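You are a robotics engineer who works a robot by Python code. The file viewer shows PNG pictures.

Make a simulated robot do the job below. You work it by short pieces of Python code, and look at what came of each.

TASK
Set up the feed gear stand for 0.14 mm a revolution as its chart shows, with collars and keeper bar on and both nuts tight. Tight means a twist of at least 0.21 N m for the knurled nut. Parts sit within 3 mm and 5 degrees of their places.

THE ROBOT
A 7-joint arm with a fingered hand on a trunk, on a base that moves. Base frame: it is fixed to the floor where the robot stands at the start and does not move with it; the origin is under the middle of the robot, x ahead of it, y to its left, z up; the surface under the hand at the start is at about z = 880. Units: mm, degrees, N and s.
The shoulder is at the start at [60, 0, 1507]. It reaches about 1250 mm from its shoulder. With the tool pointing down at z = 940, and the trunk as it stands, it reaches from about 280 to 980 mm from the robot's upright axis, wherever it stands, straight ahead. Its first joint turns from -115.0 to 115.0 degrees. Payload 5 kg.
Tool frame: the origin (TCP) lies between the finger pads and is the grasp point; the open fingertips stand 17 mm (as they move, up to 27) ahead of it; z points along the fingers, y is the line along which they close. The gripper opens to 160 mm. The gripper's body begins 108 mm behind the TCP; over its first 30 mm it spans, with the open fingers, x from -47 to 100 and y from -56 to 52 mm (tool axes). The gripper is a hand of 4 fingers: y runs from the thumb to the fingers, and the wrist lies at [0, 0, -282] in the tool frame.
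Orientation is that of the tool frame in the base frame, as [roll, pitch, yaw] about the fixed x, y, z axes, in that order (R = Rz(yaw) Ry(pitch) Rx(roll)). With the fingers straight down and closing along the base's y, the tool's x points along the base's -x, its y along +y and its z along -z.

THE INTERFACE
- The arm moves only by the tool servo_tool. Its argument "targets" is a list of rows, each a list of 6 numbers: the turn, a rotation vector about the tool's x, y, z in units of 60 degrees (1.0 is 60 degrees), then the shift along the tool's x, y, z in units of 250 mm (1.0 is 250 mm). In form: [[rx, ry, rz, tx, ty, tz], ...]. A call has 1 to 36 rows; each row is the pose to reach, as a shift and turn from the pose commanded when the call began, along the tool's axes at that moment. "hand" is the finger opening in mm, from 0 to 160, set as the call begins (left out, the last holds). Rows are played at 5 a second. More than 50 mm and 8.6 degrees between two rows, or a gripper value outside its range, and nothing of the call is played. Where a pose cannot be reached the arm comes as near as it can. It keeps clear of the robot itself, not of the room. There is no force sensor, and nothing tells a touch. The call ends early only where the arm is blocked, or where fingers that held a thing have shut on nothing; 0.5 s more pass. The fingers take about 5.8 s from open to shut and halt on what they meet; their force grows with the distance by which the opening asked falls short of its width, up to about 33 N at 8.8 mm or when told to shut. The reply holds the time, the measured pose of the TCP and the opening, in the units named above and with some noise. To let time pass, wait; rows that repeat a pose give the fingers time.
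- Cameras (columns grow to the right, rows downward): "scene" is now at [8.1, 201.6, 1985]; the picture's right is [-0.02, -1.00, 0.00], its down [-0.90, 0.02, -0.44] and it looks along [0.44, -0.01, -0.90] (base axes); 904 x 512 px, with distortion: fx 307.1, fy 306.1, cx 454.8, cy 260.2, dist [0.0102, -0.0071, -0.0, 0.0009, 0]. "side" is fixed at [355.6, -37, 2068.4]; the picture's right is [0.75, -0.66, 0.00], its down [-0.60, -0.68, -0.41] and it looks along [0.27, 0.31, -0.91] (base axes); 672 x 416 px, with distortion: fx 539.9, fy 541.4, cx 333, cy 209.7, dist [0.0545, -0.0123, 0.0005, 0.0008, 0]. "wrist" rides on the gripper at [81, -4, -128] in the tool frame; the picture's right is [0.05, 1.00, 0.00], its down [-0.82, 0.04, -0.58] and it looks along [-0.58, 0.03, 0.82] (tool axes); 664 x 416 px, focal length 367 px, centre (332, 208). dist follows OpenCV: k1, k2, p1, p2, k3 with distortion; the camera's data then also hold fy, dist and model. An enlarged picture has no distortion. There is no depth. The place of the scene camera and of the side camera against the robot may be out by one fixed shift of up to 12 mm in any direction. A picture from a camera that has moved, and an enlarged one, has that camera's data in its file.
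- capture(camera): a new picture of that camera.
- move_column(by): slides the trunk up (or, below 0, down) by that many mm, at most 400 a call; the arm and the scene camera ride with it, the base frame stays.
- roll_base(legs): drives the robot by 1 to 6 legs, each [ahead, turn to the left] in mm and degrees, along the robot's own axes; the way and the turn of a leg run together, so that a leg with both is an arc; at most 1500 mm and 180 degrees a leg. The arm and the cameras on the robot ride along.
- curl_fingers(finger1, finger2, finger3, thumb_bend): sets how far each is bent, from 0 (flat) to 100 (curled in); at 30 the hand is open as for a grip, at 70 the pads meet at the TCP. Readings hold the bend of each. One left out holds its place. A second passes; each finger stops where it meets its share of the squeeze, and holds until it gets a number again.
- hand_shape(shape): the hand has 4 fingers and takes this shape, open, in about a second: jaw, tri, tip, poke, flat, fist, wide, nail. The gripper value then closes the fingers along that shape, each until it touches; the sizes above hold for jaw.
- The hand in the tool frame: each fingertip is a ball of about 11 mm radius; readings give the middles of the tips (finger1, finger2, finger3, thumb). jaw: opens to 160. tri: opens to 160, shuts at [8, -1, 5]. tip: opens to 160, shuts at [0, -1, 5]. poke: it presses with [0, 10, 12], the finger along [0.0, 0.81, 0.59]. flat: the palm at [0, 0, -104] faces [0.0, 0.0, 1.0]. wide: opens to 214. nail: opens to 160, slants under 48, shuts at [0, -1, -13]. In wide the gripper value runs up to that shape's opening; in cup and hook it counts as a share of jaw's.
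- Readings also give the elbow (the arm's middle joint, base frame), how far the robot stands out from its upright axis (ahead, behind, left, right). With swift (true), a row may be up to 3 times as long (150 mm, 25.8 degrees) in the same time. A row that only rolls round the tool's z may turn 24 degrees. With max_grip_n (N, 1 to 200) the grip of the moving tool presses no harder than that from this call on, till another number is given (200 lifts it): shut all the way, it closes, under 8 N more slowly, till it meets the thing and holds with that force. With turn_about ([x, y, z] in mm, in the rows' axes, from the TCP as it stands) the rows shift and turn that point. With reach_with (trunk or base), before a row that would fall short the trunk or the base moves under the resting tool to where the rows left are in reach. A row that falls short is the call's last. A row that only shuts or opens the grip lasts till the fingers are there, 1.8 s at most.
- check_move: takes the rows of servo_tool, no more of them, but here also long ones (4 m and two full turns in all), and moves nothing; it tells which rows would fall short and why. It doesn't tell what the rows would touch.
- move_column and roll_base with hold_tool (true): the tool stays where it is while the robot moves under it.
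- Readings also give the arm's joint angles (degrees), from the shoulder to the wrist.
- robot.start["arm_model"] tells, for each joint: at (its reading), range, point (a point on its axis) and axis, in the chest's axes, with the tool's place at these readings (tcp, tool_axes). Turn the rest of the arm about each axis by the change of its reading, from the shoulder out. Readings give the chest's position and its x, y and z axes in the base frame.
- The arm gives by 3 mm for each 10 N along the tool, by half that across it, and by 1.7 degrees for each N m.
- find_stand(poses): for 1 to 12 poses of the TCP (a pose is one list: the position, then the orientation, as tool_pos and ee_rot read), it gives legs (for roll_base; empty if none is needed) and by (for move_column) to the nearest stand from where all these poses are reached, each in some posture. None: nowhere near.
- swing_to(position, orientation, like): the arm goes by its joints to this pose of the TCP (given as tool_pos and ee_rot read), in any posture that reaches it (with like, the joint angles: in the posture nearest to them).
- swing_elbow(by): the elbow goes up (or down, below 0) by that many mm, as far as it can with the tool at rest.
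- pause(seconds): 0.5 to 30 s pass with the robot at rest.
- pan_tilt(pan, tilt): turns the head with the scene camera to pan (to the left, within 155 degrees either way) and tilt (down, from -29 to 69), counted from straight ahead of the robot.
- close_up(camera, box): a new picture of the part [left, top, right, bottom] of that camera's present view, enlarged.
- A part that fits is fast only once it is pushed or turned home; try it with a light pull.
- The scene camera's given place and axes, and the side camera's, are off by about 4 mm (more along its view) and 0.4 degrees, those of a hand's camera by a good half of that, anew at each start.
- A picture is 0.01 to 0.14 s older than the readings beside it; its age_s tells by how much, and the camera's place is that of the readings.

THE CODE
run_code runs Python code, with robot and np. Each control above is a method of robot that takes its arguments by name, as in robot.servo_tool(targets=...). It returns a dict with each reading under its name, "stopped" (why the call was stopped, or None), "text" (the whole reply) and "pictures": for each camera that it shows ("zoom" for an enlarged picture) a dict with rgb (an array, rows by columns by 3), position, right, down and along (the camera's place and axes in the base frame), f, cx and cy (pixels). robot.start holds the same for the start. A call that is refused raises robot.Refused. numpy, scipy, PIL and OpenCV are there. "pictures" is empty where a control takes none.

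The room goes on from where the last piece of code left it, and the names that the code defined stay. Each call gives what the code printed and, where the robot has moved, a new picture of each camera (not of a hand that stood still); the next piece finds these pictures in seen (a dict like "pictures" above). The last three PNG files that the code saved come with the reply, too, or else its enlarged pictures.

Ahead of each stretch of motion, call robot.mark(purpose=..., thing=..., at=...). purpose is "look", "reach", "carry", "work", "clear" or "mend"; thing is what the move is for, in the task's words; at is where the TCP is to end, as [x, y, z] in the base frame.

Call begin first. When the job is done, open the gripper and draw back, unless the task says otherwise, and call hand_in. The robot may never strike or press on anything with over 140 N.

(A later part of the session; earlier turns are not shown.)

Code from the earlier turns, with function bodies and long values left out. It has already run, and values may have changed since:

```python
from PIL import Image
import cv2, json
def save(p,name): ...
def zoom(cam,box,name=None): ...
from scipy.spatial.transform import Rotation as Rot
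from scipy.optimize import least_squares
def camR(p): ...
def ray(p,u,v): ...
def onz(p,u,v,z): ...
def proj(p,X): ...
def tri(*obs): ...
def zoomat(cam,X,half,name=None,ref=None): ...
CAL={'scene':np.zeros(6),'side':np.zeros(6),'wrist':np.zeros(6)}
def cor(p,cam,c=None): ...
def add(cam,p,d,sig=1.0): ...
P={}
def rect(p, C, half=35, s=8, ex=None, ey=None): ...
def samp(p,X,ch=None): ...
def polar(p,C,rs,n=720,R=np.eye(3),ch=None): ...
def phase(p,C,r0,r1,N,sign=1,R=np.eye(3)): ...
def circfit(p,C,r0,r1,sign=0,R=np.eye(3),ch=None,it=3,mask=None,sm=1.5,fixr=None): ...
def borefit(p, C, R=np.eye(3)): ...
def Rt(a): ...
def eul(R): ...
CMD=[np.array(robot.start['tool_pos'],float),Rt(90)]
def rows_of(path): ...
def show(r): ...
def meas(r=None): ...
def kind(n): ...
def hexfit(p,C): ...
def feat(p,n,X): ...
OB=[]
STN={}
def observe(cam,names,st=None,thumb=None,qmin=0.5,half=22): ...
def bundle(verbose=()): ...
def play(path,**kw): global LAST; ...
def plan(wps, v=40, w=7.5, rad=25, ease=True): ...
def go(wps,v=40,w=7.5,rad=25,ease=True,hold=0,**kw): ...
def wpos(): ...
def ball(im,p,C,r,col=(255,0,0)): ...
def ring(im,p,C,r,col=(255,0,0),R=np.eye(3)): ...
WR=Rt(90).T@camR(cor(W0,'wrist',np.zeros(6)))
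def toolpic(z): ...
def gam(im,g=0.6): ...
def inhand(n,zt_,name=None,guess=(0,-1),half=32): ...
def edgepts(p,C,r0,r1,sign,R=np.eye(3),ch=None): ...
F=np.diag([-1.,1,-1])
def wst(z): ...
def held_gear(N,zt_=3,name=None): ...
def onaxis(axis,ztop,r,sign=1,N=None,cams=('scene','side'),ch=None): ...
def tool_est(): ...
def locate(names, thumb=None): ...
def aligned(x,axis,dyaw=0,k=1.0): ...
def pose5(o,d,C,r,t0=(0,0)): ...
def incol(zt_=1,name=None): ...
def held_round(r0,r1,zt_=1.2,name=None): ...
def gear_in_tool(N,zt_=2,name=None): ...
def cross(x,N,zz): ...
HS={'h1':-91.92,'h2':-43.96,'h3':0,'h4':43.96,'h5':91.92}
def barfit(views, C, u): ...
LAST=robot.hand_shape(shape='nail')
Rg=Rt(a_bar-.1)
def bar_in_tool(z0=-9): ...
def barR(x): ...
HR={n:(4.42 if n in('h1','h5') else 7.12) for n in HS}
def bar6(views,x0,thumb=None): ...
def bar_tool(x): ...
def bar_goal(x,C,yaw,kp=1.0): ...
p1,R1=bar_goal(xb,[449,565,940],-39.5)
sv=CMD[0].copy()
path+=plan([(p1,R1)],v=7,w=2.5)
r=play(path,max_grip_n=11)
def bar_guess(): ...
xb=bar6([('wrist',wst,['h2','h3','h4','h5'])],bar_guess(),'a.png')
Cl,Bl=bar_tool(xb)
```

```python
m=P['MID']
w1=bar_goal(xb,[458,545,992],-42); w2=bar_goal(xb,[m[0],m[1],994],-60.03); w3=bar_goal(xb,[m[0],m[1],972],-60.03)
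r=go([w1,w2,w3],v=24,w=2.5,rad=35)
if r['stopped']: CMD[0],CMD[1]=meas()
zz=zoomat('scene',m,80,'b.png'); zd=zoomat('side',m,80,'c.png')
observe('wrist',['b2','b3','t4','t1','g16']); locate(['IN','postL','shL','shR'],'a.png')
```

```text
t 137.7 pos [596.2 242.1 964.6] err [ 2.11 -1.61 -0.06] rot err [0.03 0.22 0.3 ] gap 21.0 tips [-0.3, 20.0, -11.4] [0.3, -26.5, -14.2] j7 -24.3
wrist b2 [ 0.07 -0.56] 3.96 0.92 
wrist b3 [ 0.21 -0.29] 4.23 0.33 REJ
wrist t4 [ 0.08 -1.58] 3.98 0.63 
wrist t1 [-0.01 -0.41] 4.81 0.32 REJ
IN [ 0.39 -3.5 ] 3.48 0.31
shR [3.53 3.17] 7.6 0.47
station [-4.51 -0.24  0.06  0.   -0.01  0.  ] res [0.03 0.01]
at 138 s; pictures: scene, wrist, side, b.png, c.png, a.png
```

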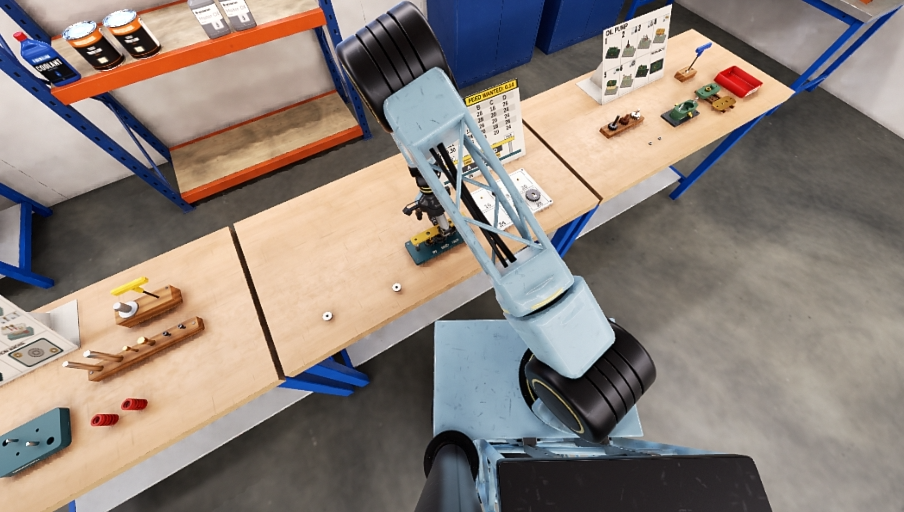

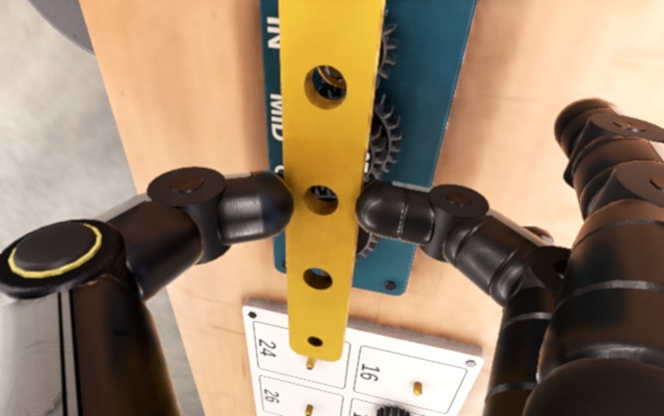

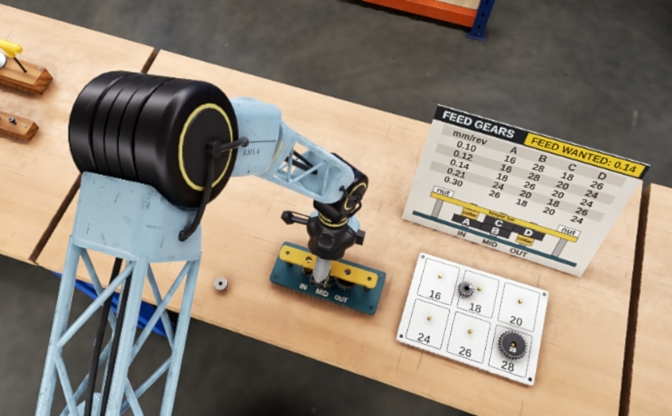

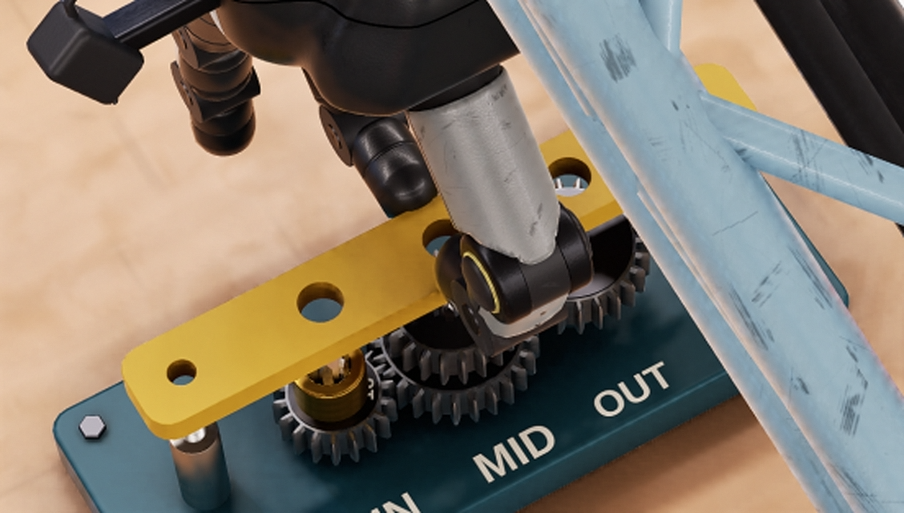

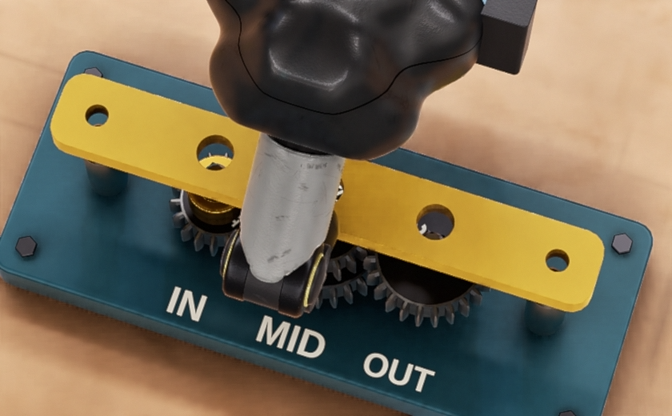

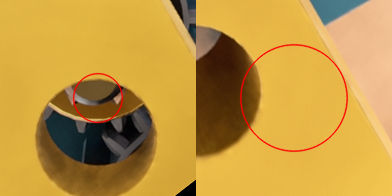

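```python
STN.pop('wrist@%.1f'%LAST['time'],None)
OB[:]=[o for o in OB if o['st']!='wrist@%.1f'%LAST['time']]
def hole_top(q,X,rr):
    # rim of a hole: where the colour stops matching the bar's top face
    t,_=polar(q,X,np.array([rr+3.5])); ref=np.array([np.median(polar(q,X,np.array([rr+3.,rr+4.]),ch=c_)[1]) for c_ in np.eye(3)])
    dd=np.minimum(np.linalg.norm(q['rgb'].astype(float)-ref,axis=2),45); qq=dict(q); qq['rgb']=dd[:,:,None]
    o=circfit(qq,X,rr*.3,rr+3.5,-1); return circfit(qq,o[0],rr-1,rr+1.2,-1)
def bar_fixed(x0,thumb=None):
    ob=[]; ims=[]; u=barR(x0)[:,0]
    for cam in ('side','scene'):
        for n in ['h1','h2','h4','h5']:
            X=x0[:3]+u*HS[n]; q=cor(zoomat(cam,X,22),cam); C,r,ql=hole_top(q,X,HR[n]); good=ql>.6 and abs(r-HR[n])<.5
            print(cam,n,C,round(r,2),round(ql,2),good)
            if good:
                ob.append((q,n,proj(q,C))); im=rect(q,C,12,8).copy(); cv2.circle(im,(96*16-8,96*16-8),int(r*8*16),(255,0,0),1,cv2.LINE_AA,4); ims.append(im)
    def f(x):
        u=barR([0,0,0,0,x[3],x[4]])[:,0]
        return np.concatenate([np.cross(x[:3]+u*HS[n]-ray(q,*uv)[0],ray(q,*uv)[1])/.1 for q,n,uv in ob]+[[(x[3]-x0[4])/.15,(x[2]-x0[2])/1.2]])
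    s=least_squares(f,[*x0[:3],x0[4],x0[5]]); x=np.array([*s.x[:3],x0[3],*s.x[3:]]); u=barR(x)[:,0]
    print('fixed',x,np.abs(s.fun).max().round(2),'h1-postL',x[:3]+u*HS['h1']-P['postL'],'h5-postR',x[:3]+u*HS['h5']-P['postR'])
    if thumb: Image.fromarray(np.hstack(ims)).save(thumb)
    return x
xb=bar6([('wrist',wst,['h2','h3','h4','h5'])],bar_guess(),'a.png'); bar_tool(xb)
xf=bar_fixed(xb,'b.png')
for n in ['b1','b4']: print(n,feat(cor(zoomat('scene',P[n],22),'scene'),n,P[n])[0]-P[n])
```

```text
bar [594.26 242.06 973.17   0.27  -0.05 -59.97] med 0.045 [('wrist', 'h2', 7.14, 1.0), ('wrist', 'h3', 7.11, 0.91), ('wrist', 'h4', 7.18, 0.98), ('wrist', 'h5', 4.44, 0.99)]
tool est - cmd [ 1.32 -1.68  0.19] [-0.    0.01  0.25]
in tool [ 0.55 -2.75 -7.92] corners(y,z) [array([-17.4,  -4.6]), array([-15.2,   5.1]), array([ 11.9, -11.2]), array([14.1, -1.5])]
side h1 [548.31 321.68 973.09] 4.67 1.0 True
side h2 [572.27 280.19 973.13] 7.34 0.88 True
side h4 [616.26 203.98 973.21] 7.29 0.99 True
side h5 [640.24 162.51 973.25] 4.64 1.0 True
scene h1 [548.11 321.65 973.09] 4.74 1.0 True
scene h2 [572.03 280.16 973.13] 7.42 0.98 True
scene h4 [615.94 204.05 973.21] 6.86 0.26 False
scene h5 [638.9  162.18 973.25] 4.74 0.25 False
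fixed [594.34 242.17 972.77   0.27  -0.03 -59.97] 0.7 h1-postL [ 0.93 -0.2  18.03] h5-postR [ 1.07 -0.09 18.14]
b1 [-0.1 -0.   0. ]
b4 [-0.4  -0.13  0.  ]
at 138 s; pictures: a.png, b.png
```

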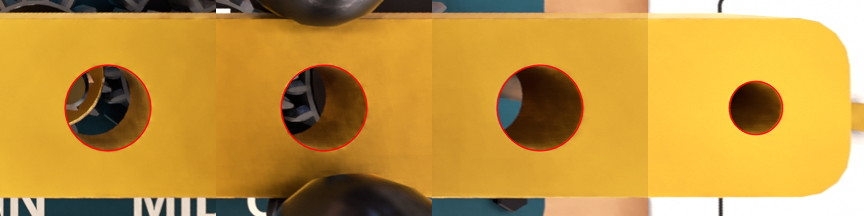

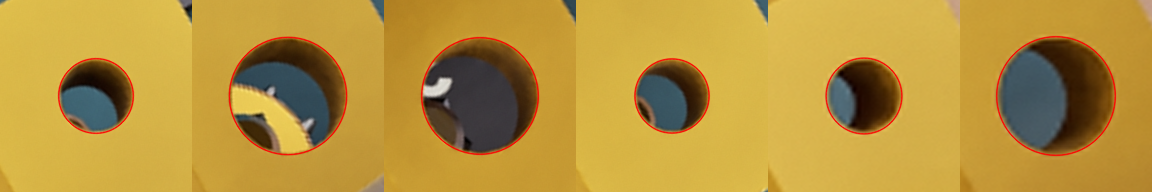

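```python
Rb=CMD[1]
p0=CMD[0]+[m[0]-xf[0],m[1]-xf[1],966.3-xf[2]]
go([(p0,Rb)],v=3)
x0=xf.copy(); x0[:3]=[m[0],m[1],966.3]; xf=bar_fixed(x0)
e=m[:2]-xf[:2]
if np.linalg.norm(e)<.8 and abs(xf[5]+60.03)<.3:
    r=go([(CMD[0]+[e[0],e[1],-1],Rb),(CMD[0]+[e[0],e[1],-7],Rb)],v=2,rad=.3)
    if r['stopped']: CMD[0],CMD[1]=meas()
    xb=bar6([('wrist',wst,['h2','h3','h4','h5'])],bar_guess(),'a.png'); bar_tool(xb); xf=bar_fixed(xb,'b.png')
zd=zoomat('side',m,80,'c.png')
```

```text
t 138.9 pos [594.8 243.8 958.1] err [ 1.72 -0.05 -0.09] rot err [-0.    0.08  0.3 ] gap 21.0 tips [-0.3, 20.0, -11.4] [0.3, -26.5, -14.2] j7 -24.2
side h1 [548.15 323.03 966.25] 4.67 1.0 True
side h2 [572.14 281.5  966.27] 7.35 0.9 True
side h4 [616.2  205.23 966.33] 7.31 1.0 True
side h5 [640.24 163.69 966.35] 4.66 1.0 True
scene h1 [547.99 322.91 966.25] 4.75 0.97 True
scene h2 [572.02 281.39 966.27] 7.42 0.89 True
scene h4 [616.16 205.19 966.33] 7.41 0.74 True
scene h5 [640.07 163.56 966.35] 4.73 0.28 False
fixed [594.16 243.34 966.26   0.27  -0.07 -59.96] 1.31 h1-postL [ 0.73  0.97 11.46] h5-postR [ 0.89  1.09 11.67]
at 139 s; pictures: scene, wrist, side, c.png
```

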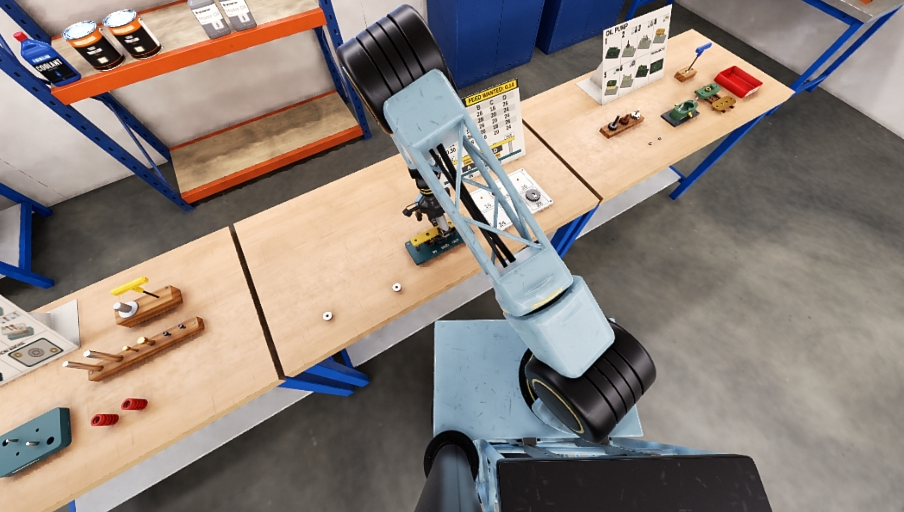

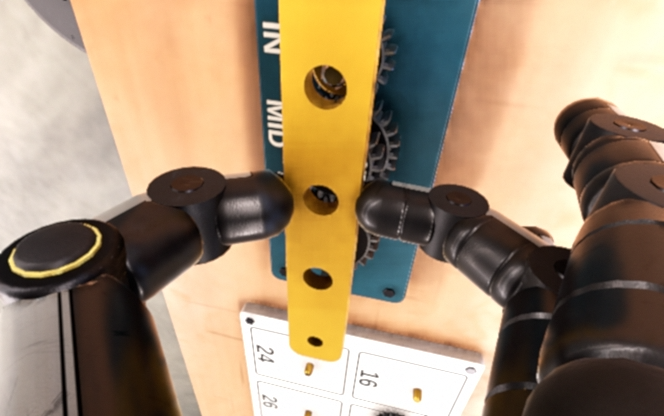

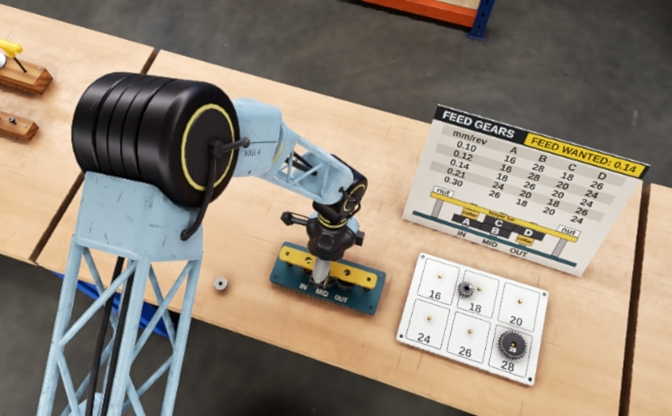

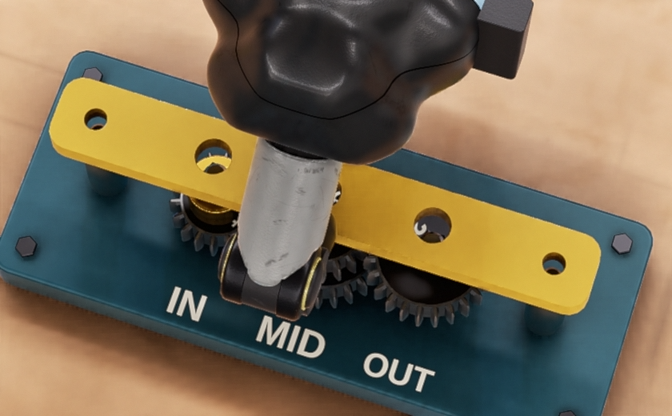

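```python
p0=CMD[0]+[-.75,-.9,-.7]
play([((CMD[0]+p0)/2,Rb),(p0,Rb)])
x0=xf.copy(); x0[:3]=[m[0],m[1],965.6]; xf=bar_fixed(x0)
e=m[:2]-xf[:2]
if np.linalg.norm(e)<1.0 and abs(xf[5]+60.03)<.3:
    e=e*.8
    r=go([(CMD[0]+[e[0],e[1],-.8],Rb),(CMD[0]+[e[0],e[1],-6.5],Rb)],v=1.6,rad=.3)
    if r['stopped']: CMD[0],CMD[1]=meas()
    xb=bar6([('wrist',wst,['h2','h3','h4','h5'])],bar_guess(),'a.png'); bar_tool(xb); xf=bar_fixed(xb,'b.png')
zd=zoomat('side',m,80,'c.png')
```

```text
t 139.4 pos [594.7 243.1 957.3] err [ 2.37  0.15 -0.19] rot err [-0.    0.08  0.3 ] gap 21.0 tips [-0.3, 20.0, -11.4] [0.3, -26.5, -14.2] j7 -24.2
side h1 [547.41 322.24 965.5 ] 4.66 1.0 True
side h2 [571.4  280.7  965.55] 7.36 0.93 True
side h4 [615.42 204.43 965.65] 7.31 1.0 True
side h5 [639.43 162.94 965.7 ] 4.64 1.0 True
scene h1 [547.3  322.07 965.5 ] 4.74 0.97 True
scene h2 [571.34 280.58 965.55] 7.41 0.93 True
scene h4 [615.37 204.39 965.65] 7.42 0.71 True
scene h5 [638.51 165.17 965.7 ] 4.41 0.36 False
fixed [593.38 242.53 965.61   0.27  -0.07 -59.97] 1.16 h1-postL [-0.03  0.17 10.81] h5-postR [ 0.11  0.28 11.03]
t 140.7 pos [594. 244. 950.] err [ 1.71  1.23 -0.99] rot err [-0.05  0.17  0.3 ] gap 20.9 tips [-0.3, 20.0, -11.4] [0.3, -26.5, -14.2] j7 -24.3
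bar [593.24 242.4  958.52   0.07   0.12 -59.95] med 0.035 [('wrist', 'h2', 7.13, 0.99), ('wrist', 'h3', 7.13, 0.88), ('wrist', 'h4', 7.16, 0.99), ('wrist', 'h5', 4.43, 0.98)]
tool est - cmd [ 2.04 -0.46 -0.81] [-0.03  0.04  0.31]
in tool [ 0.58 -2.68 -7.96] corners(y,z) [array([-17.3,  -4.7]), array([-15.1,   5.1]), array([ 12. , -11.2]), array([14.1, -1.5])]
side h1 [546.92 322.26 958.71] 4.66 1.0 True
side h2 [570.93 280.76 958.61] 7.34 1.0 True
side h4 [614.97 204.51 958.43] 7.31 1.0 True
side h5 [638.99 163.01 958.33] 4.66 1.0 True
scene h1 [546.81 322.17 958.71] 4.75 0.97 True
scene h2 [570.85 280.67 958.61] 7.41 0.93 True
scene h4 [614.79 204.48 958.43] 7.46 0.69 True
scene h5 [638.92 164.44 958.33] 4.18 0.29 False
fixed [592.95 242.63 958.38   0.07   0.15 -59.96] 0.99 h1-postL [-0.48  0.26  3.92] h5-postR [-0.3   0.39  3.45]
at 141 s; pictures: scene, wrist, side, a.png, b.png, c.png
```

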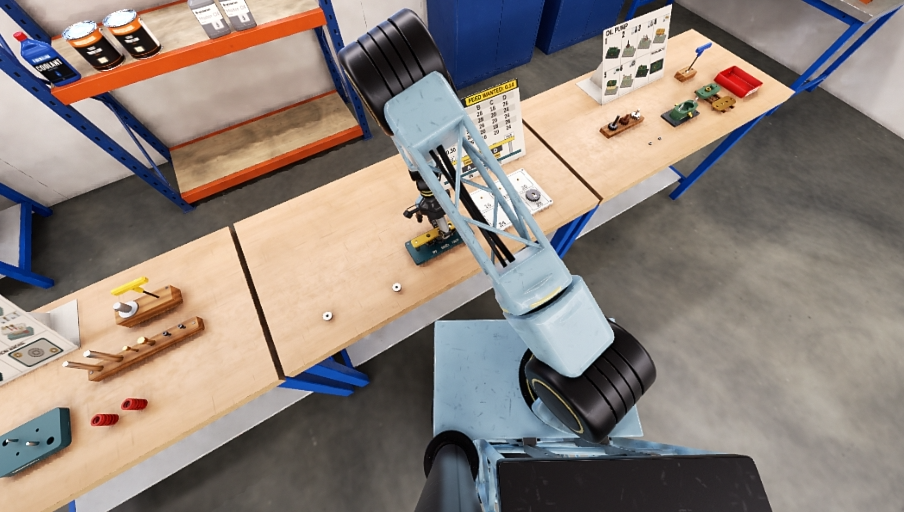

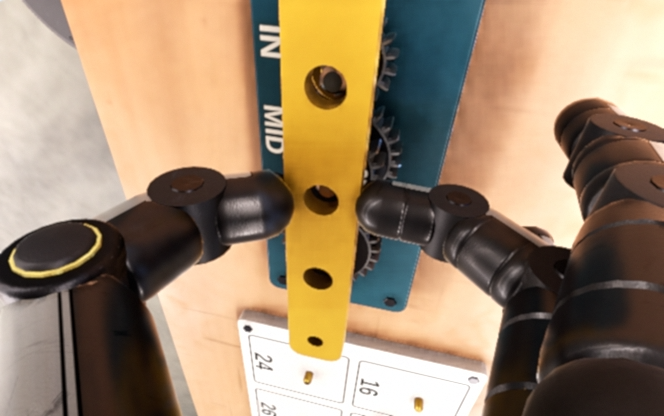

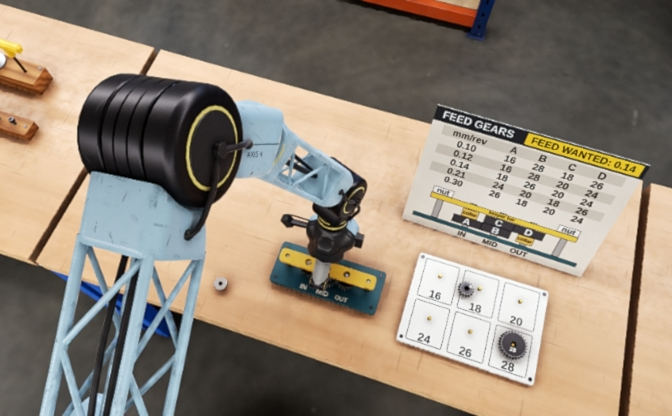

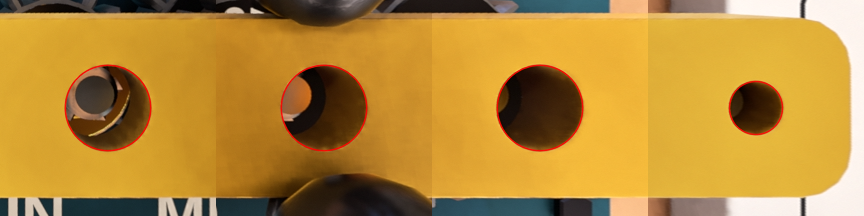

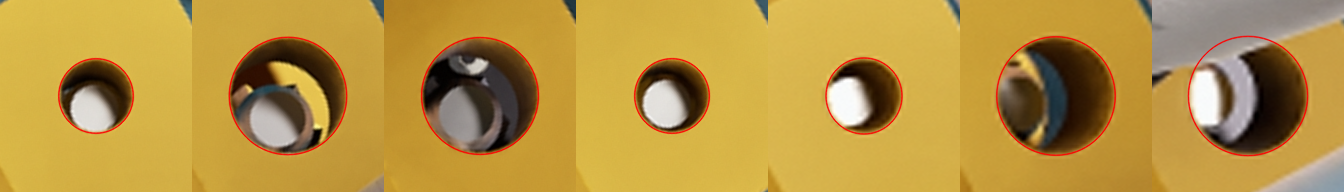

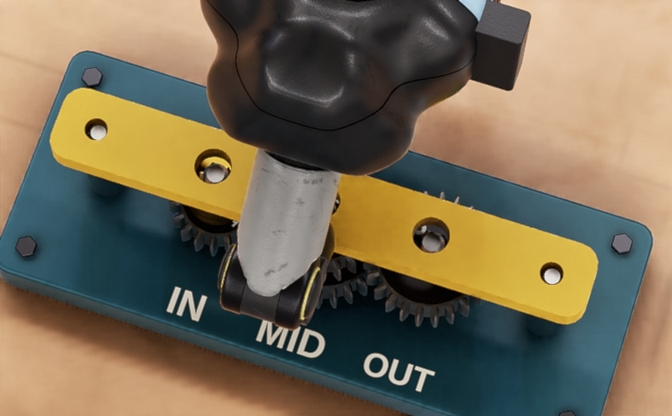

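```python
r=go([(CMD[0]+[.3,-.25,-9.8],Rb)],v=2.5)
if r['stopped']: CMD[0],CMD[1]=meas()
xb=bar6([('wrist',wst,['h2','h3','h4'])],bar_guess()); bar_tool(xb)
zd=zoomat('side',m,80,'c.png')
if xb[2]<951:
    robot.mark(purpose='clear',thing='keeper bar',at=[575,262,1000])
    play([tuple(CMD)],hand=41)
    go([(CMD[0]+[0,0,35],Rb),([575,260,1005],Rt(42))],v=16,w=5,rad=15)
    zoomat('side',m,80,'a.png'); zoomat('scene',m,80,'b.png')
```

```text
t 142.0 pos [594.4 243.  941.8] err [1.81 0.48 0.61] rot err [0.03 0.22 0.3 ] gap 20.9 tips [-0.3, 20.0, -11.4] [0.3, -26.5, -14.2] j7 -24.4
bar [592.07 242.81 949.15  -0.42   0.13 -59.97] med 0.024 [('wrist', 'h2', 7.16, 1.0), ('wrist', 'h3', 7.18, 0.98), ('wrist', 'h4', 7.18, 1.0)]
tool est - cmd [ 0.48  0.3  -0.14] [-0.02  0.1   0.29]
in tool [ 0.46 -2.61 -7.73] corners(y,z) [array([-17.3,  -4.6]), array([-15.2,   5.2]), array([ 12.1, -10.9]), array([14.2, -1.1])]
t 143.8 pos [594.3 242.8 942.3] err [1.71 0.28 1.11] rot err [-0.05  0.17  0.3 ] gap 39.4 tips [-0.1, 31.5, -10.5] [0.3, -34.0, -14.0] j7 -24.4
t 145.8 pos [ 577.   259.9 1005.6] err [ 2.  -0.1  0.6] rot err [ 0.06 -0.22  0.2 ] gap 39.2 tips [-0.1, 31.5, -10.5] [0.3, -34.0, -14.0] j7 -35.7
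at 146 s; pictures: scene, wrist, side, c.png, a.png, b.png
```

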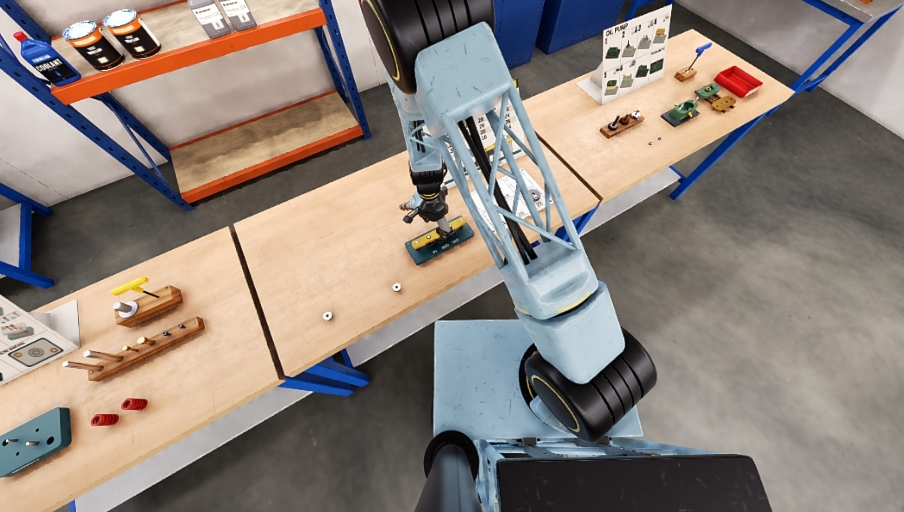

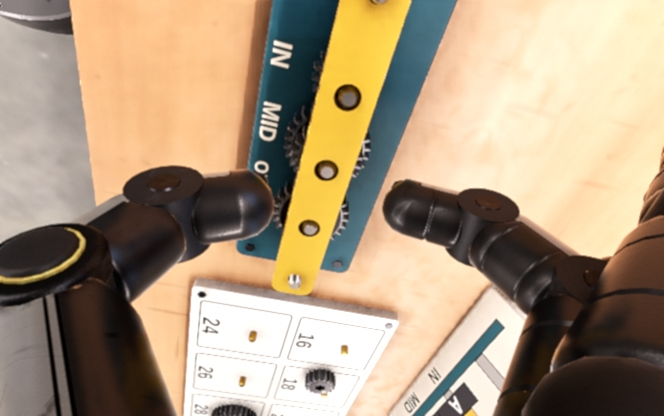

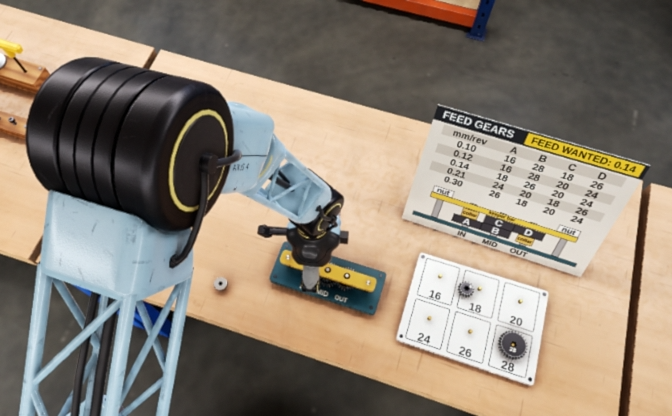

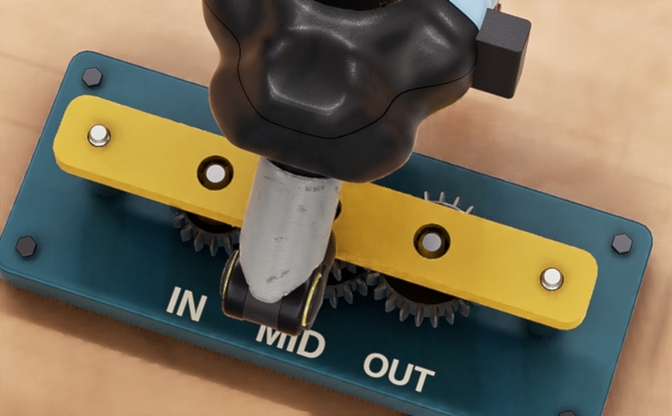

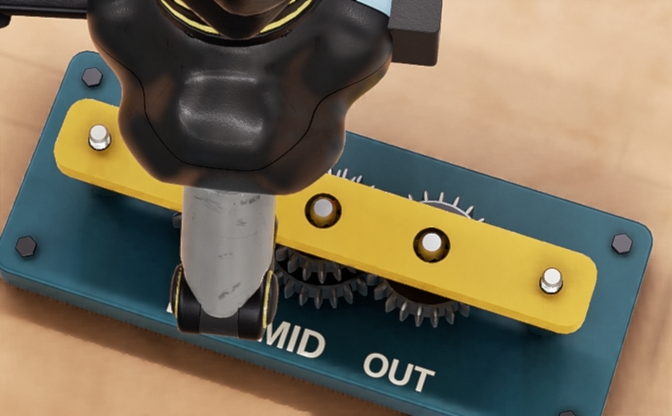

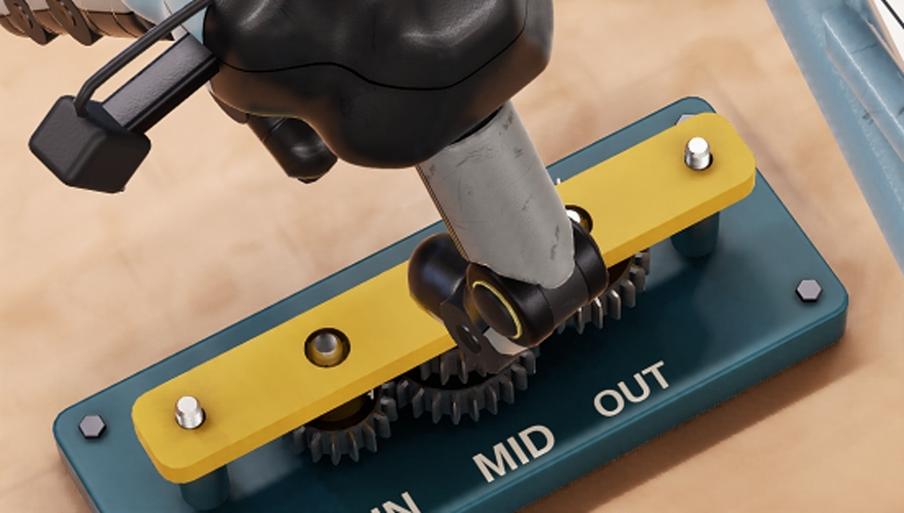

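```python
locate(['IN','MID','OUT','postR']); tool_est()
xb=bar6([('wrist',wst,['h2','h3','h4'])],[m[0],m[1],947.6,0,0,-60]); xf=bar_fixed(xb)
ims=[]
for cam in ('scene','side'):
    z=zoomat(cam,P['nut2']-[0,0,6],24); ims.append(cv2.resize(z['rgb'],(840,500),interpolation=cv2.INTER_CUBIC)); q=cor(z,cam)
    print(circfit(q,P['nut2'],2,7,1),circfit(q,P['nut2'],13,17,-1,ch=[0,0,1]))
Image.fromarray(np.vstack(ims)).save('a.png'); print(P['nut2'],P['nut1'])
zoomat('wrist',P['postR']-[0,0,4],12,'b.png');
```

```text
IN [ 0.52 -0.17] 3.53 1.0
MID [ 0.56 -0.18] 3.55 0.85
OUT [ 0.62 -0.21] 3.53 0.82
postR [ 0.64 -0.23] 3.05 0.86
station [-0.26 -0.43 -0.13  0.   -0.01  0.01] res [-0.02 -0.02 -0.    0.    0.02 -0.    0.01  0.02]
tool est - cmd [ 2.29 -0.29  1.16] [ 0.08 -0.29  0.04]
bar [592.84 242.04 947.76   0.01   0.2  -59.97] med 0.022 [('wrist', 'h2', 7.16, 1.0), ('wrist', 'h3', 7.17, 1.0), ('wrist', 'h4', 7.17, 1.0)]
side h1 [545.99 319.48 948.08] 5.07 0.35 False
side h2 [570.69 281.08 947.91] 6.43 0.24 False
side h4 [614.95 203.8  947.6 ] 7.41 1.0 True
side h5 [637.9  161.82 947.44] 5.28 0.37 False
scene h1 [545.37 319.79 948.08] 5.09 0.39 False
scene h2 [570.63 280.04 947.91] 7.52 0.87 True
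scene h4 [615.08 203.42 947.6 ] 6.77 0.28 False
scene h5 [637.38 162.05 947.44] 5.36 0.37 False
fixed [593.1  242.04 947.     0.01   0.2  -59.96] 0.64 h1-postL [-0.32 -0.34 -7.38] h5-postR [-0.15 -0.21 -8.01]
(array([402.88, 391.74, 895.35]), np.float64(4.761866699908013), np.float64(0.7777777777777778)) (array([402.99, 391.82, 895.35]), np.float64(14.379482940145786), np.float64(0.7666666666666667))
(array([403.13, 391.74, 895.35]), np.float64(4.7025400627969445), np.float64(1.0)) (array([403.12, 391.68, 895.35]), np.float64(14.58698113901878), np.float64(0.9055555555555556))
[403.14 391.76 895.35] [305.15 614.45 895.35]
at 146 s; pictures: a.png, b.png
```

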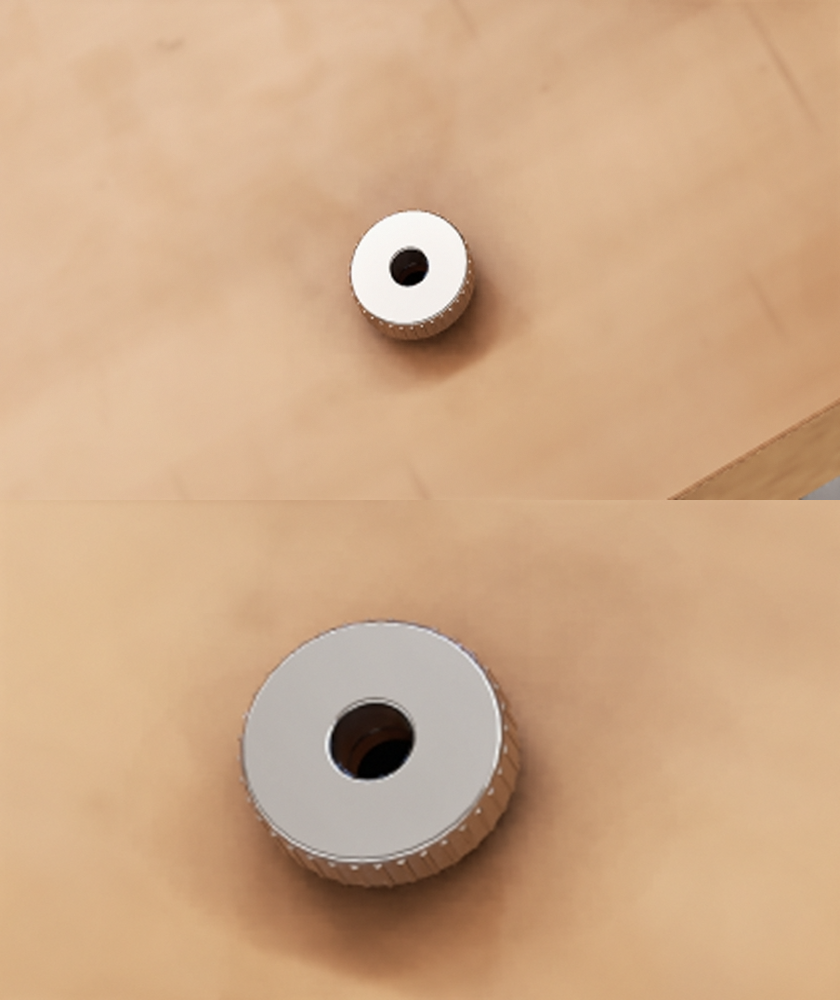

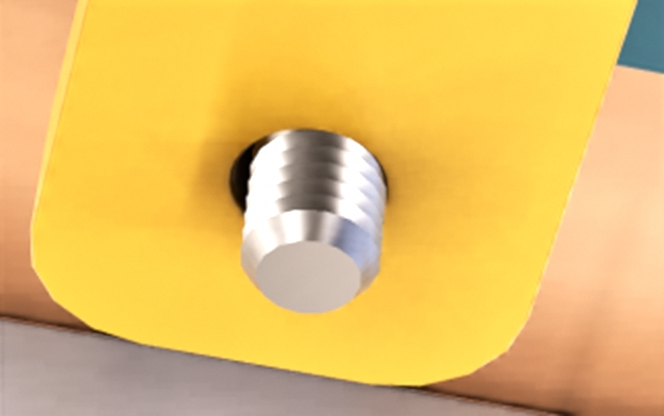

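```python
c=P['nut2']; Rg=Rt(140)
robot.mark(purpose='reach',thing='first knurled nut',at=[float(c[0]),float(c[1]),898])
LAST=robot.hand_shape(shape='tip')
r=go([([c[0],c[1],985],Rt(128)),([c[0],c[1],930],Rg)],v=18,w=7,rad=40,hand=40); show(r)
p,R=tool_est(); z=zoomat('wrist',c-[0,0,5],24,'a.png'); q=wst(z); o=circfit(q,c,2,7.5,1); print(o,o[0]-p)
zoomat('scene',m-[0,0,15],70,'b.png');
```

```text
t 150.8 pos [403.2 391.4 928.9] err [ 0.06 -0.36 -1.1 ] rot err [-0.15  0.13 -0.  ] gap 39.2 tips [0.4, 29.7, 7.0] [0.5, -33.7, 4.3] j7 -78.2
{'stopped': None, 'time': 150.8, 'tool_pos': [403.2, 391.4, 928.9], 'ee_rot': [180.0, -0.2, -130.0], 'finger_gap': 39.2, 'bend': [1.0, 60.0, 1.0, 60.0], 'fingertips': [[29.7, 124.9, -15.0], [0.4, 29.7, 7.0], [-29.5, 125.1, -14.5], [0.5, -33.7, 4.3]], 'joint angles': [-47.1, 54.2, 1.8, 119.7, -13.7, 6.5, -78.2], 'chest position': [-0.1, 0.1, 1406.9]}
tool est - cmd [ 0.57  0.74 -1.71] [-0.19  0.11  0.09]
(array([400.39, 390.12, 895.35]), np.float64(4.662306073061489), np.float64(0.9166666666666666)) [ -3.32  -2.37 -32.94]
at 151 s; pictures: scene, wrist, side, a.png, b.png
```

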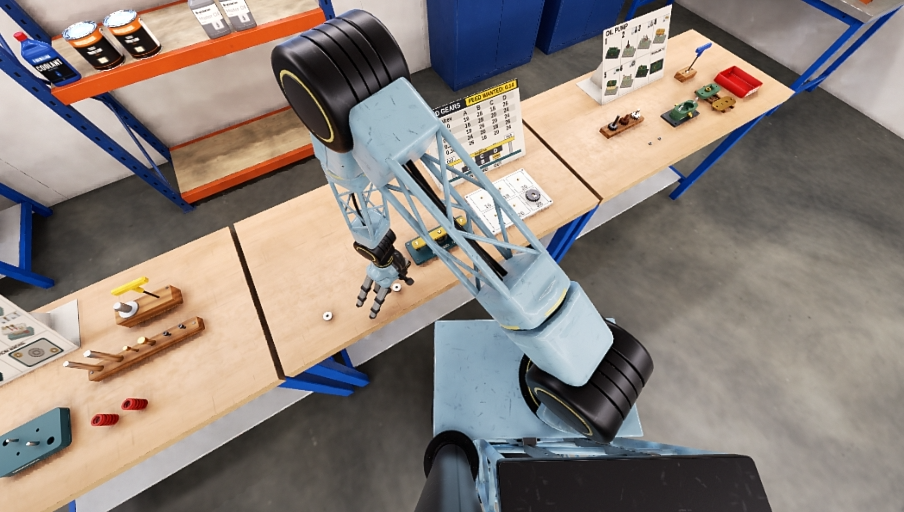

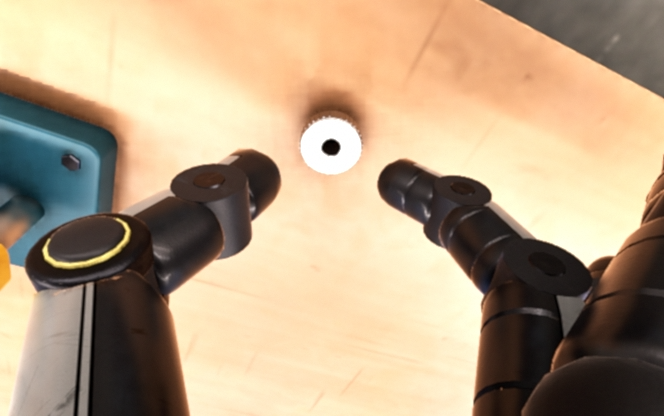

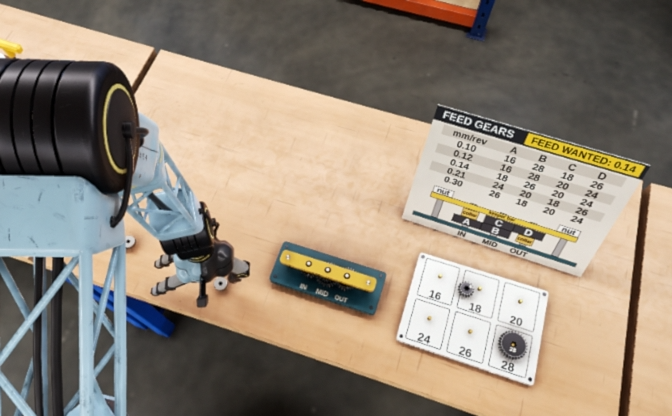

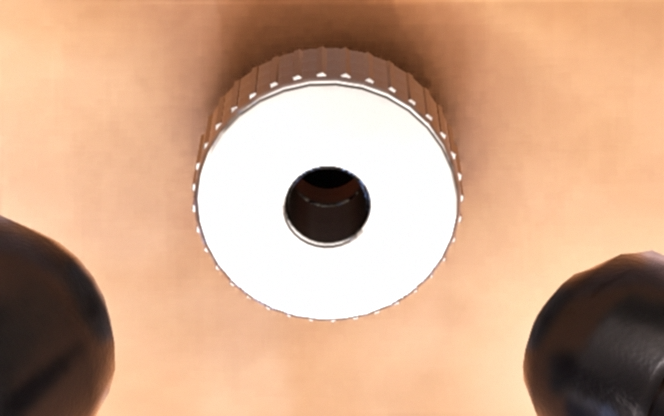

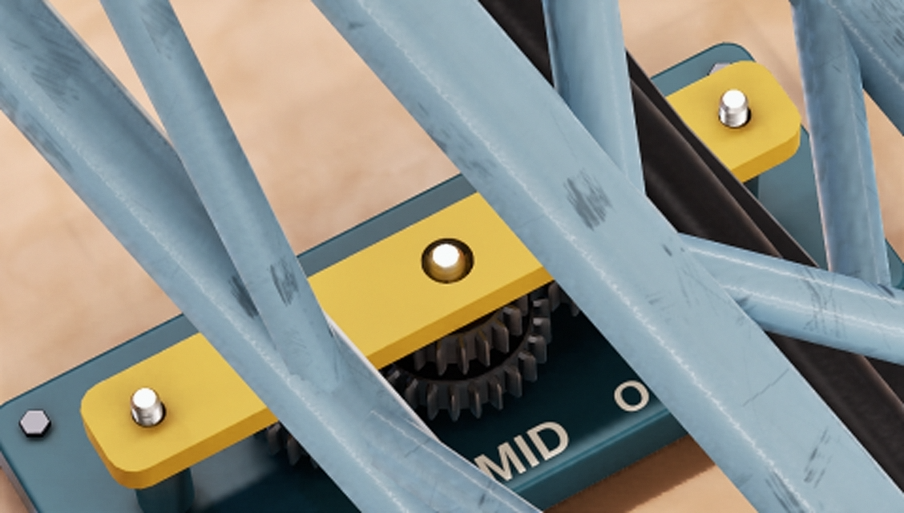

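```python
Pold={k:v.copy() for k,v in P.items()}; CALold={k:v.copy() for k,v in CAL.items()}
observe('wrist',['nut2','b4'],thumb='a.png')
OB[:]=[o for o in OB if not(o['n']=='g16' and o['cam']=='wrist' and float(o['st'].split('@')[1])>22)]
bundle(['nut2','nut1','postL','postR','IN','shL','col1']); print(P['postL']-Pold['postL'],WR@CAL['wrist'][:3],WR@CALold['wrist'][:3])
p,R=tool_est(); print(P['nut2']-p)
```

```text
wrist nut2 [-2.76 -1.64] 4.67 0.89 
wrist b4 [-3.19 -0.95] 3.93 0.93 
rms 0.44 {'scene': array([ 3.94, -7.37, -5.24, -0.04, -0.02, -0.44]), 'side': array([ 4.49, -0.37, -4.55, -0.08,  0.04,  0.1 ]), 'wrist': array([ 0.72, -0.07,  1.09,  0.02, -0.04,  0.  ])} [0.36 1.01 1.43 0.04 0.04 0.03]
{'wrist@0': array([ 0.36, -0.03, -0.32]), 'wrist@111.9': array([ 0.3 , -0.46,  0.24]), 'wrist@13.0': array([-0.67,  0.02,  0.03]), 'wrist@150.8': array([ 0.03,  0.45, -0.28]), 'wrist@2.7': array([-0.75, -0.75,  0.01]), 'wrist@21.6': array([ 1.05,  0.54, -0.2 ]), 'wrist@46.3': array([-0.09, -0.09,  0.09]), 'wrist@6.0': array([-0.03,  0.38,  0.86]), 'wrist@61.2': array([-0.11, -1.01,  0.4 ]), 'wrist@76.3': array([ 0.12,  0.17, -0.5 ]), 'wrist@9.5': array([ 0.26,  0.23, -0.18]), 'wrist@92.2': array([-0.31,  0.26,  0.04])}
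IN [570.44 279.21 949.44] [0.35 0.37 1.73]
col1 [524.78 796.94 896.05] [0.52 0.53 1.76]
nut1 [303.01 612.83 895.13] [0.46 0.51 1.78]
nut2 [401.72 390.18 895.13] [0.38 0.41 1.78]
postL [546.34 320.76 954.46] [0.36 0.37 1.73]
postR [638.74 161.61 954.46] [0.35 0.36 1.73]
shL [546.33 320.78 937.38] [0.36 0.37 1.73]
[-1.07 -1.19 -0.23] [-0.53  0.75  0.94] [-0.18  2.02  0.82]
tool est - cmd [ 0.68  0.93 -1.21] [-0.18  0.11  0.09]
[ -2.1   -2.51 -33.66]
at 151 s; pictures: a.png
```

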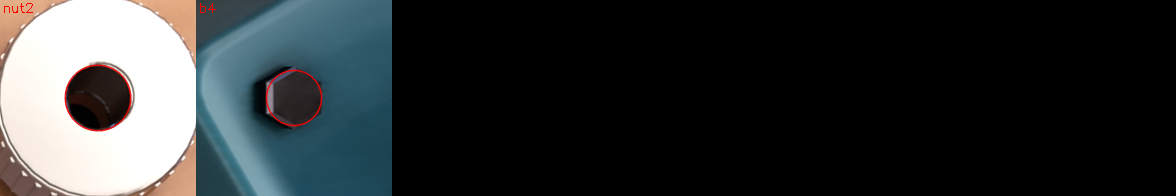

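```python
def innut(zt_=2.8,name=None):
    p,R=meas(); z=zoomat('wrist',p+R@[0,0,zt_+3],26); q=toolpic(z); o=circfit(q,[0,-1.2,zt_],1.5,8.5,1,F); o=circfit(q,o[0],3.8,5.6,1,F); print('nut in tool',o[0],round(o[1],2),round(o[2],2))
    if name: Image.fromarray(gam(z['rgb'],.8)).save(name)
    return o,z
tg=np.append(CMD[0][:2]+(P['nut2']-p)[:2],897.0)+Rg@[0,1.2,0]
go([(tg+[0,0,18],Rg),(tg,Rg)],v=11)
o,_=innut()
tg=tg+Rg@[np.clip(o[0][0]-.2,-2,2),np.clip(o[0][1]+1.4,-2,2),1.0]
r=play([(tg,Rg)]*5,hand=0,max_grip_n=8); show(r); o,zn0=innut(name='b.png'); tool_est()
if 24<r['finger_gap']<32 and abs(o[0][0])<2:
    robot.mark(purpose='carry',thing='first knurled nut onto the left post',at=[546.3,320.8,969])
    r=go([(CMD[0]+[0,0,24],Rg)],v=8); o,_=innut(name='a.png')
```

```text
t 152.0 pos [401.6 389.1 898.6] err [ 1.48 -0.92  1.6 ] rot err [-0.08  0.06  0.  ] gap 39.9 tips [0.2, 30.5, 6.9] [0.5, -33.7, 4.3] j7 -77.7
nut in tool [-1.13 -0.2   2.8 ] 4.66 0.86
t 153.5 pos [402.1 389.2 896.8] err [ 2.04 -2.61  0.8 ] rot err [-0.4  -0.32 -0.1 ] gap 28.5 tips [-0.2, 20.7, 5.2] [0.5, -27.2, 3.1] j7 -77.3
{'stopped': None, 'time': 153.5, 'tool_pos': [402.1, 389.2, 896.8], 'ee_rot': [-179.5, -0.1, -130.1], 'finger_gap': 28.5, 'bend': [8.0, 65.0, 10.0, 62.0], 'fingertips': [[30.1, 116.8, -8.4], [-0.2, 20.7, 5.2], [-29.4, 116.0, -8.0], [0.5, -27.2, 3.1]], 'joint angles': [-48.5, 57.8, 0.5, 118.4, -13.8, 4.0, -77.3], 'chest position': [-0.4, -0.1, 1406.8]}
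nut in tool [-0.44 -2.    2.8 ] 4.69 0.81
tool est - cmd [ 1.91 -2.35  3.44] [-0.39 -0.33 -0.24]
t 155.0 pos [401.  392.5 919.8] err [ 0.94  0.69 -0.2 ] rot err [-0.08  0.06  0.  ] gap 26.9 tips [0.6, 21.8, 5.9] [0.2, -26.2, 4.4] j7 -77.4
nut in tool [-0.26 -1.57  2.8 ] 4.73 0.75
at 155 s; pictures: scene, wrist, side, b.png, a.png
```

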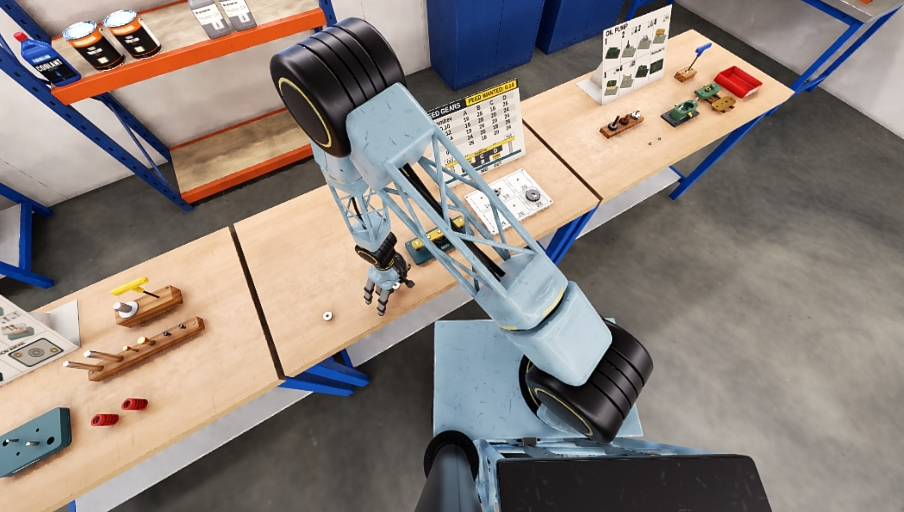

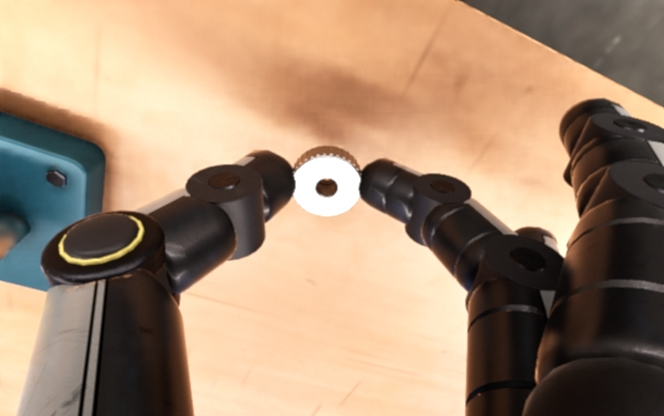

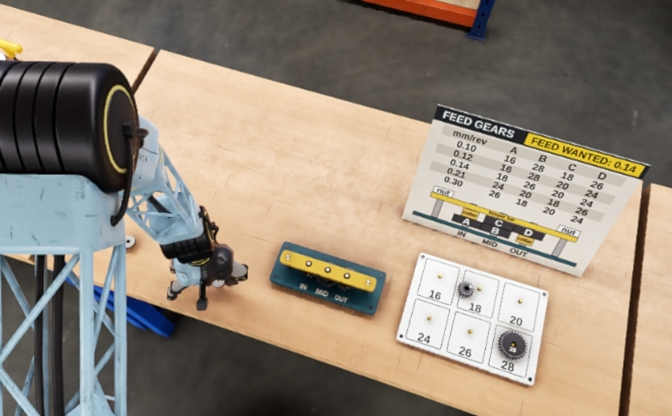

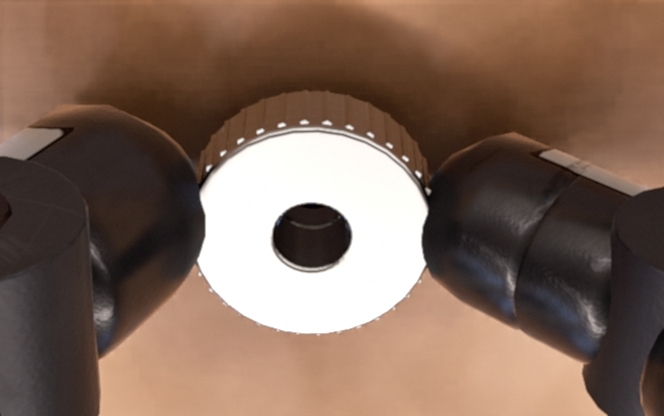

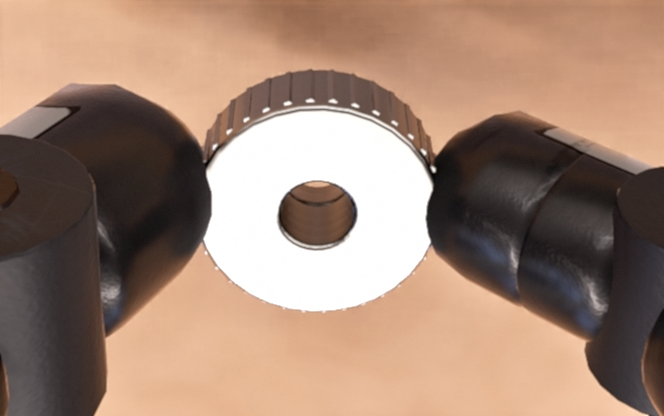

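```python
A=172.; Rp=Rt(A); s_=P['postL']; pt=np.array([s_[0],s_[1],0])-Rp@[-.3,-1.5,0]
go([(CMD[0]+[0,0,80],Rt(146)),(pt+[0,0,1002],Rp),(pt+[0,0,981],Rp)],v=26,w=5,rad=35)
locate(['postL','IN','MID','OUT'],'c.png'); o,zn0=innut(name='a.png'); p,R=tool_est()
zz=zoomat('scene',s_+[0,0,10],35); zd=zoomat('side',s_+[0,0,10],35)
Image.fromarray(np.vstack([zz['rgb'][:,116:788],zd['rgb']])).save('b.png')
print(p+R@o[0],s_); print([l for l in LAST['text'].split('\n') if 'allow' in l])
```

```text
t 157.8 pos [545.9 320.8 980.7] err [ 1.08  0.13 -0.3 ] rot err [-0.01 -0.1   0.  ] gap 27.1 tips [0.6, 21.8, 5.9] [0.2, -26.2, 4.4] j7 -110.8
postL [-3.17 -3.01] 3.1 0.51
IN [ 0.48 -0.46] 3.55 1.0
station [-0.12  1.15 -0.38 -0.01 -0.01  0.02] res [-2.93 -1.77  0.88  0.51]
nut in tool [-0.24 -1.52  2.8 ] 4.69 0.87
tool est - cmd [1.24 0.27 0.91] [ 0.02 -0.05 -0.15]
[547.6  320.96 979.11] [546.34 320.76 954.46]
["joints allow a turn about the tool's z of: [360.0, -90.0]"]
at 158 s; pictures: scene, wrist, side, c.png, a.png, b.png
```

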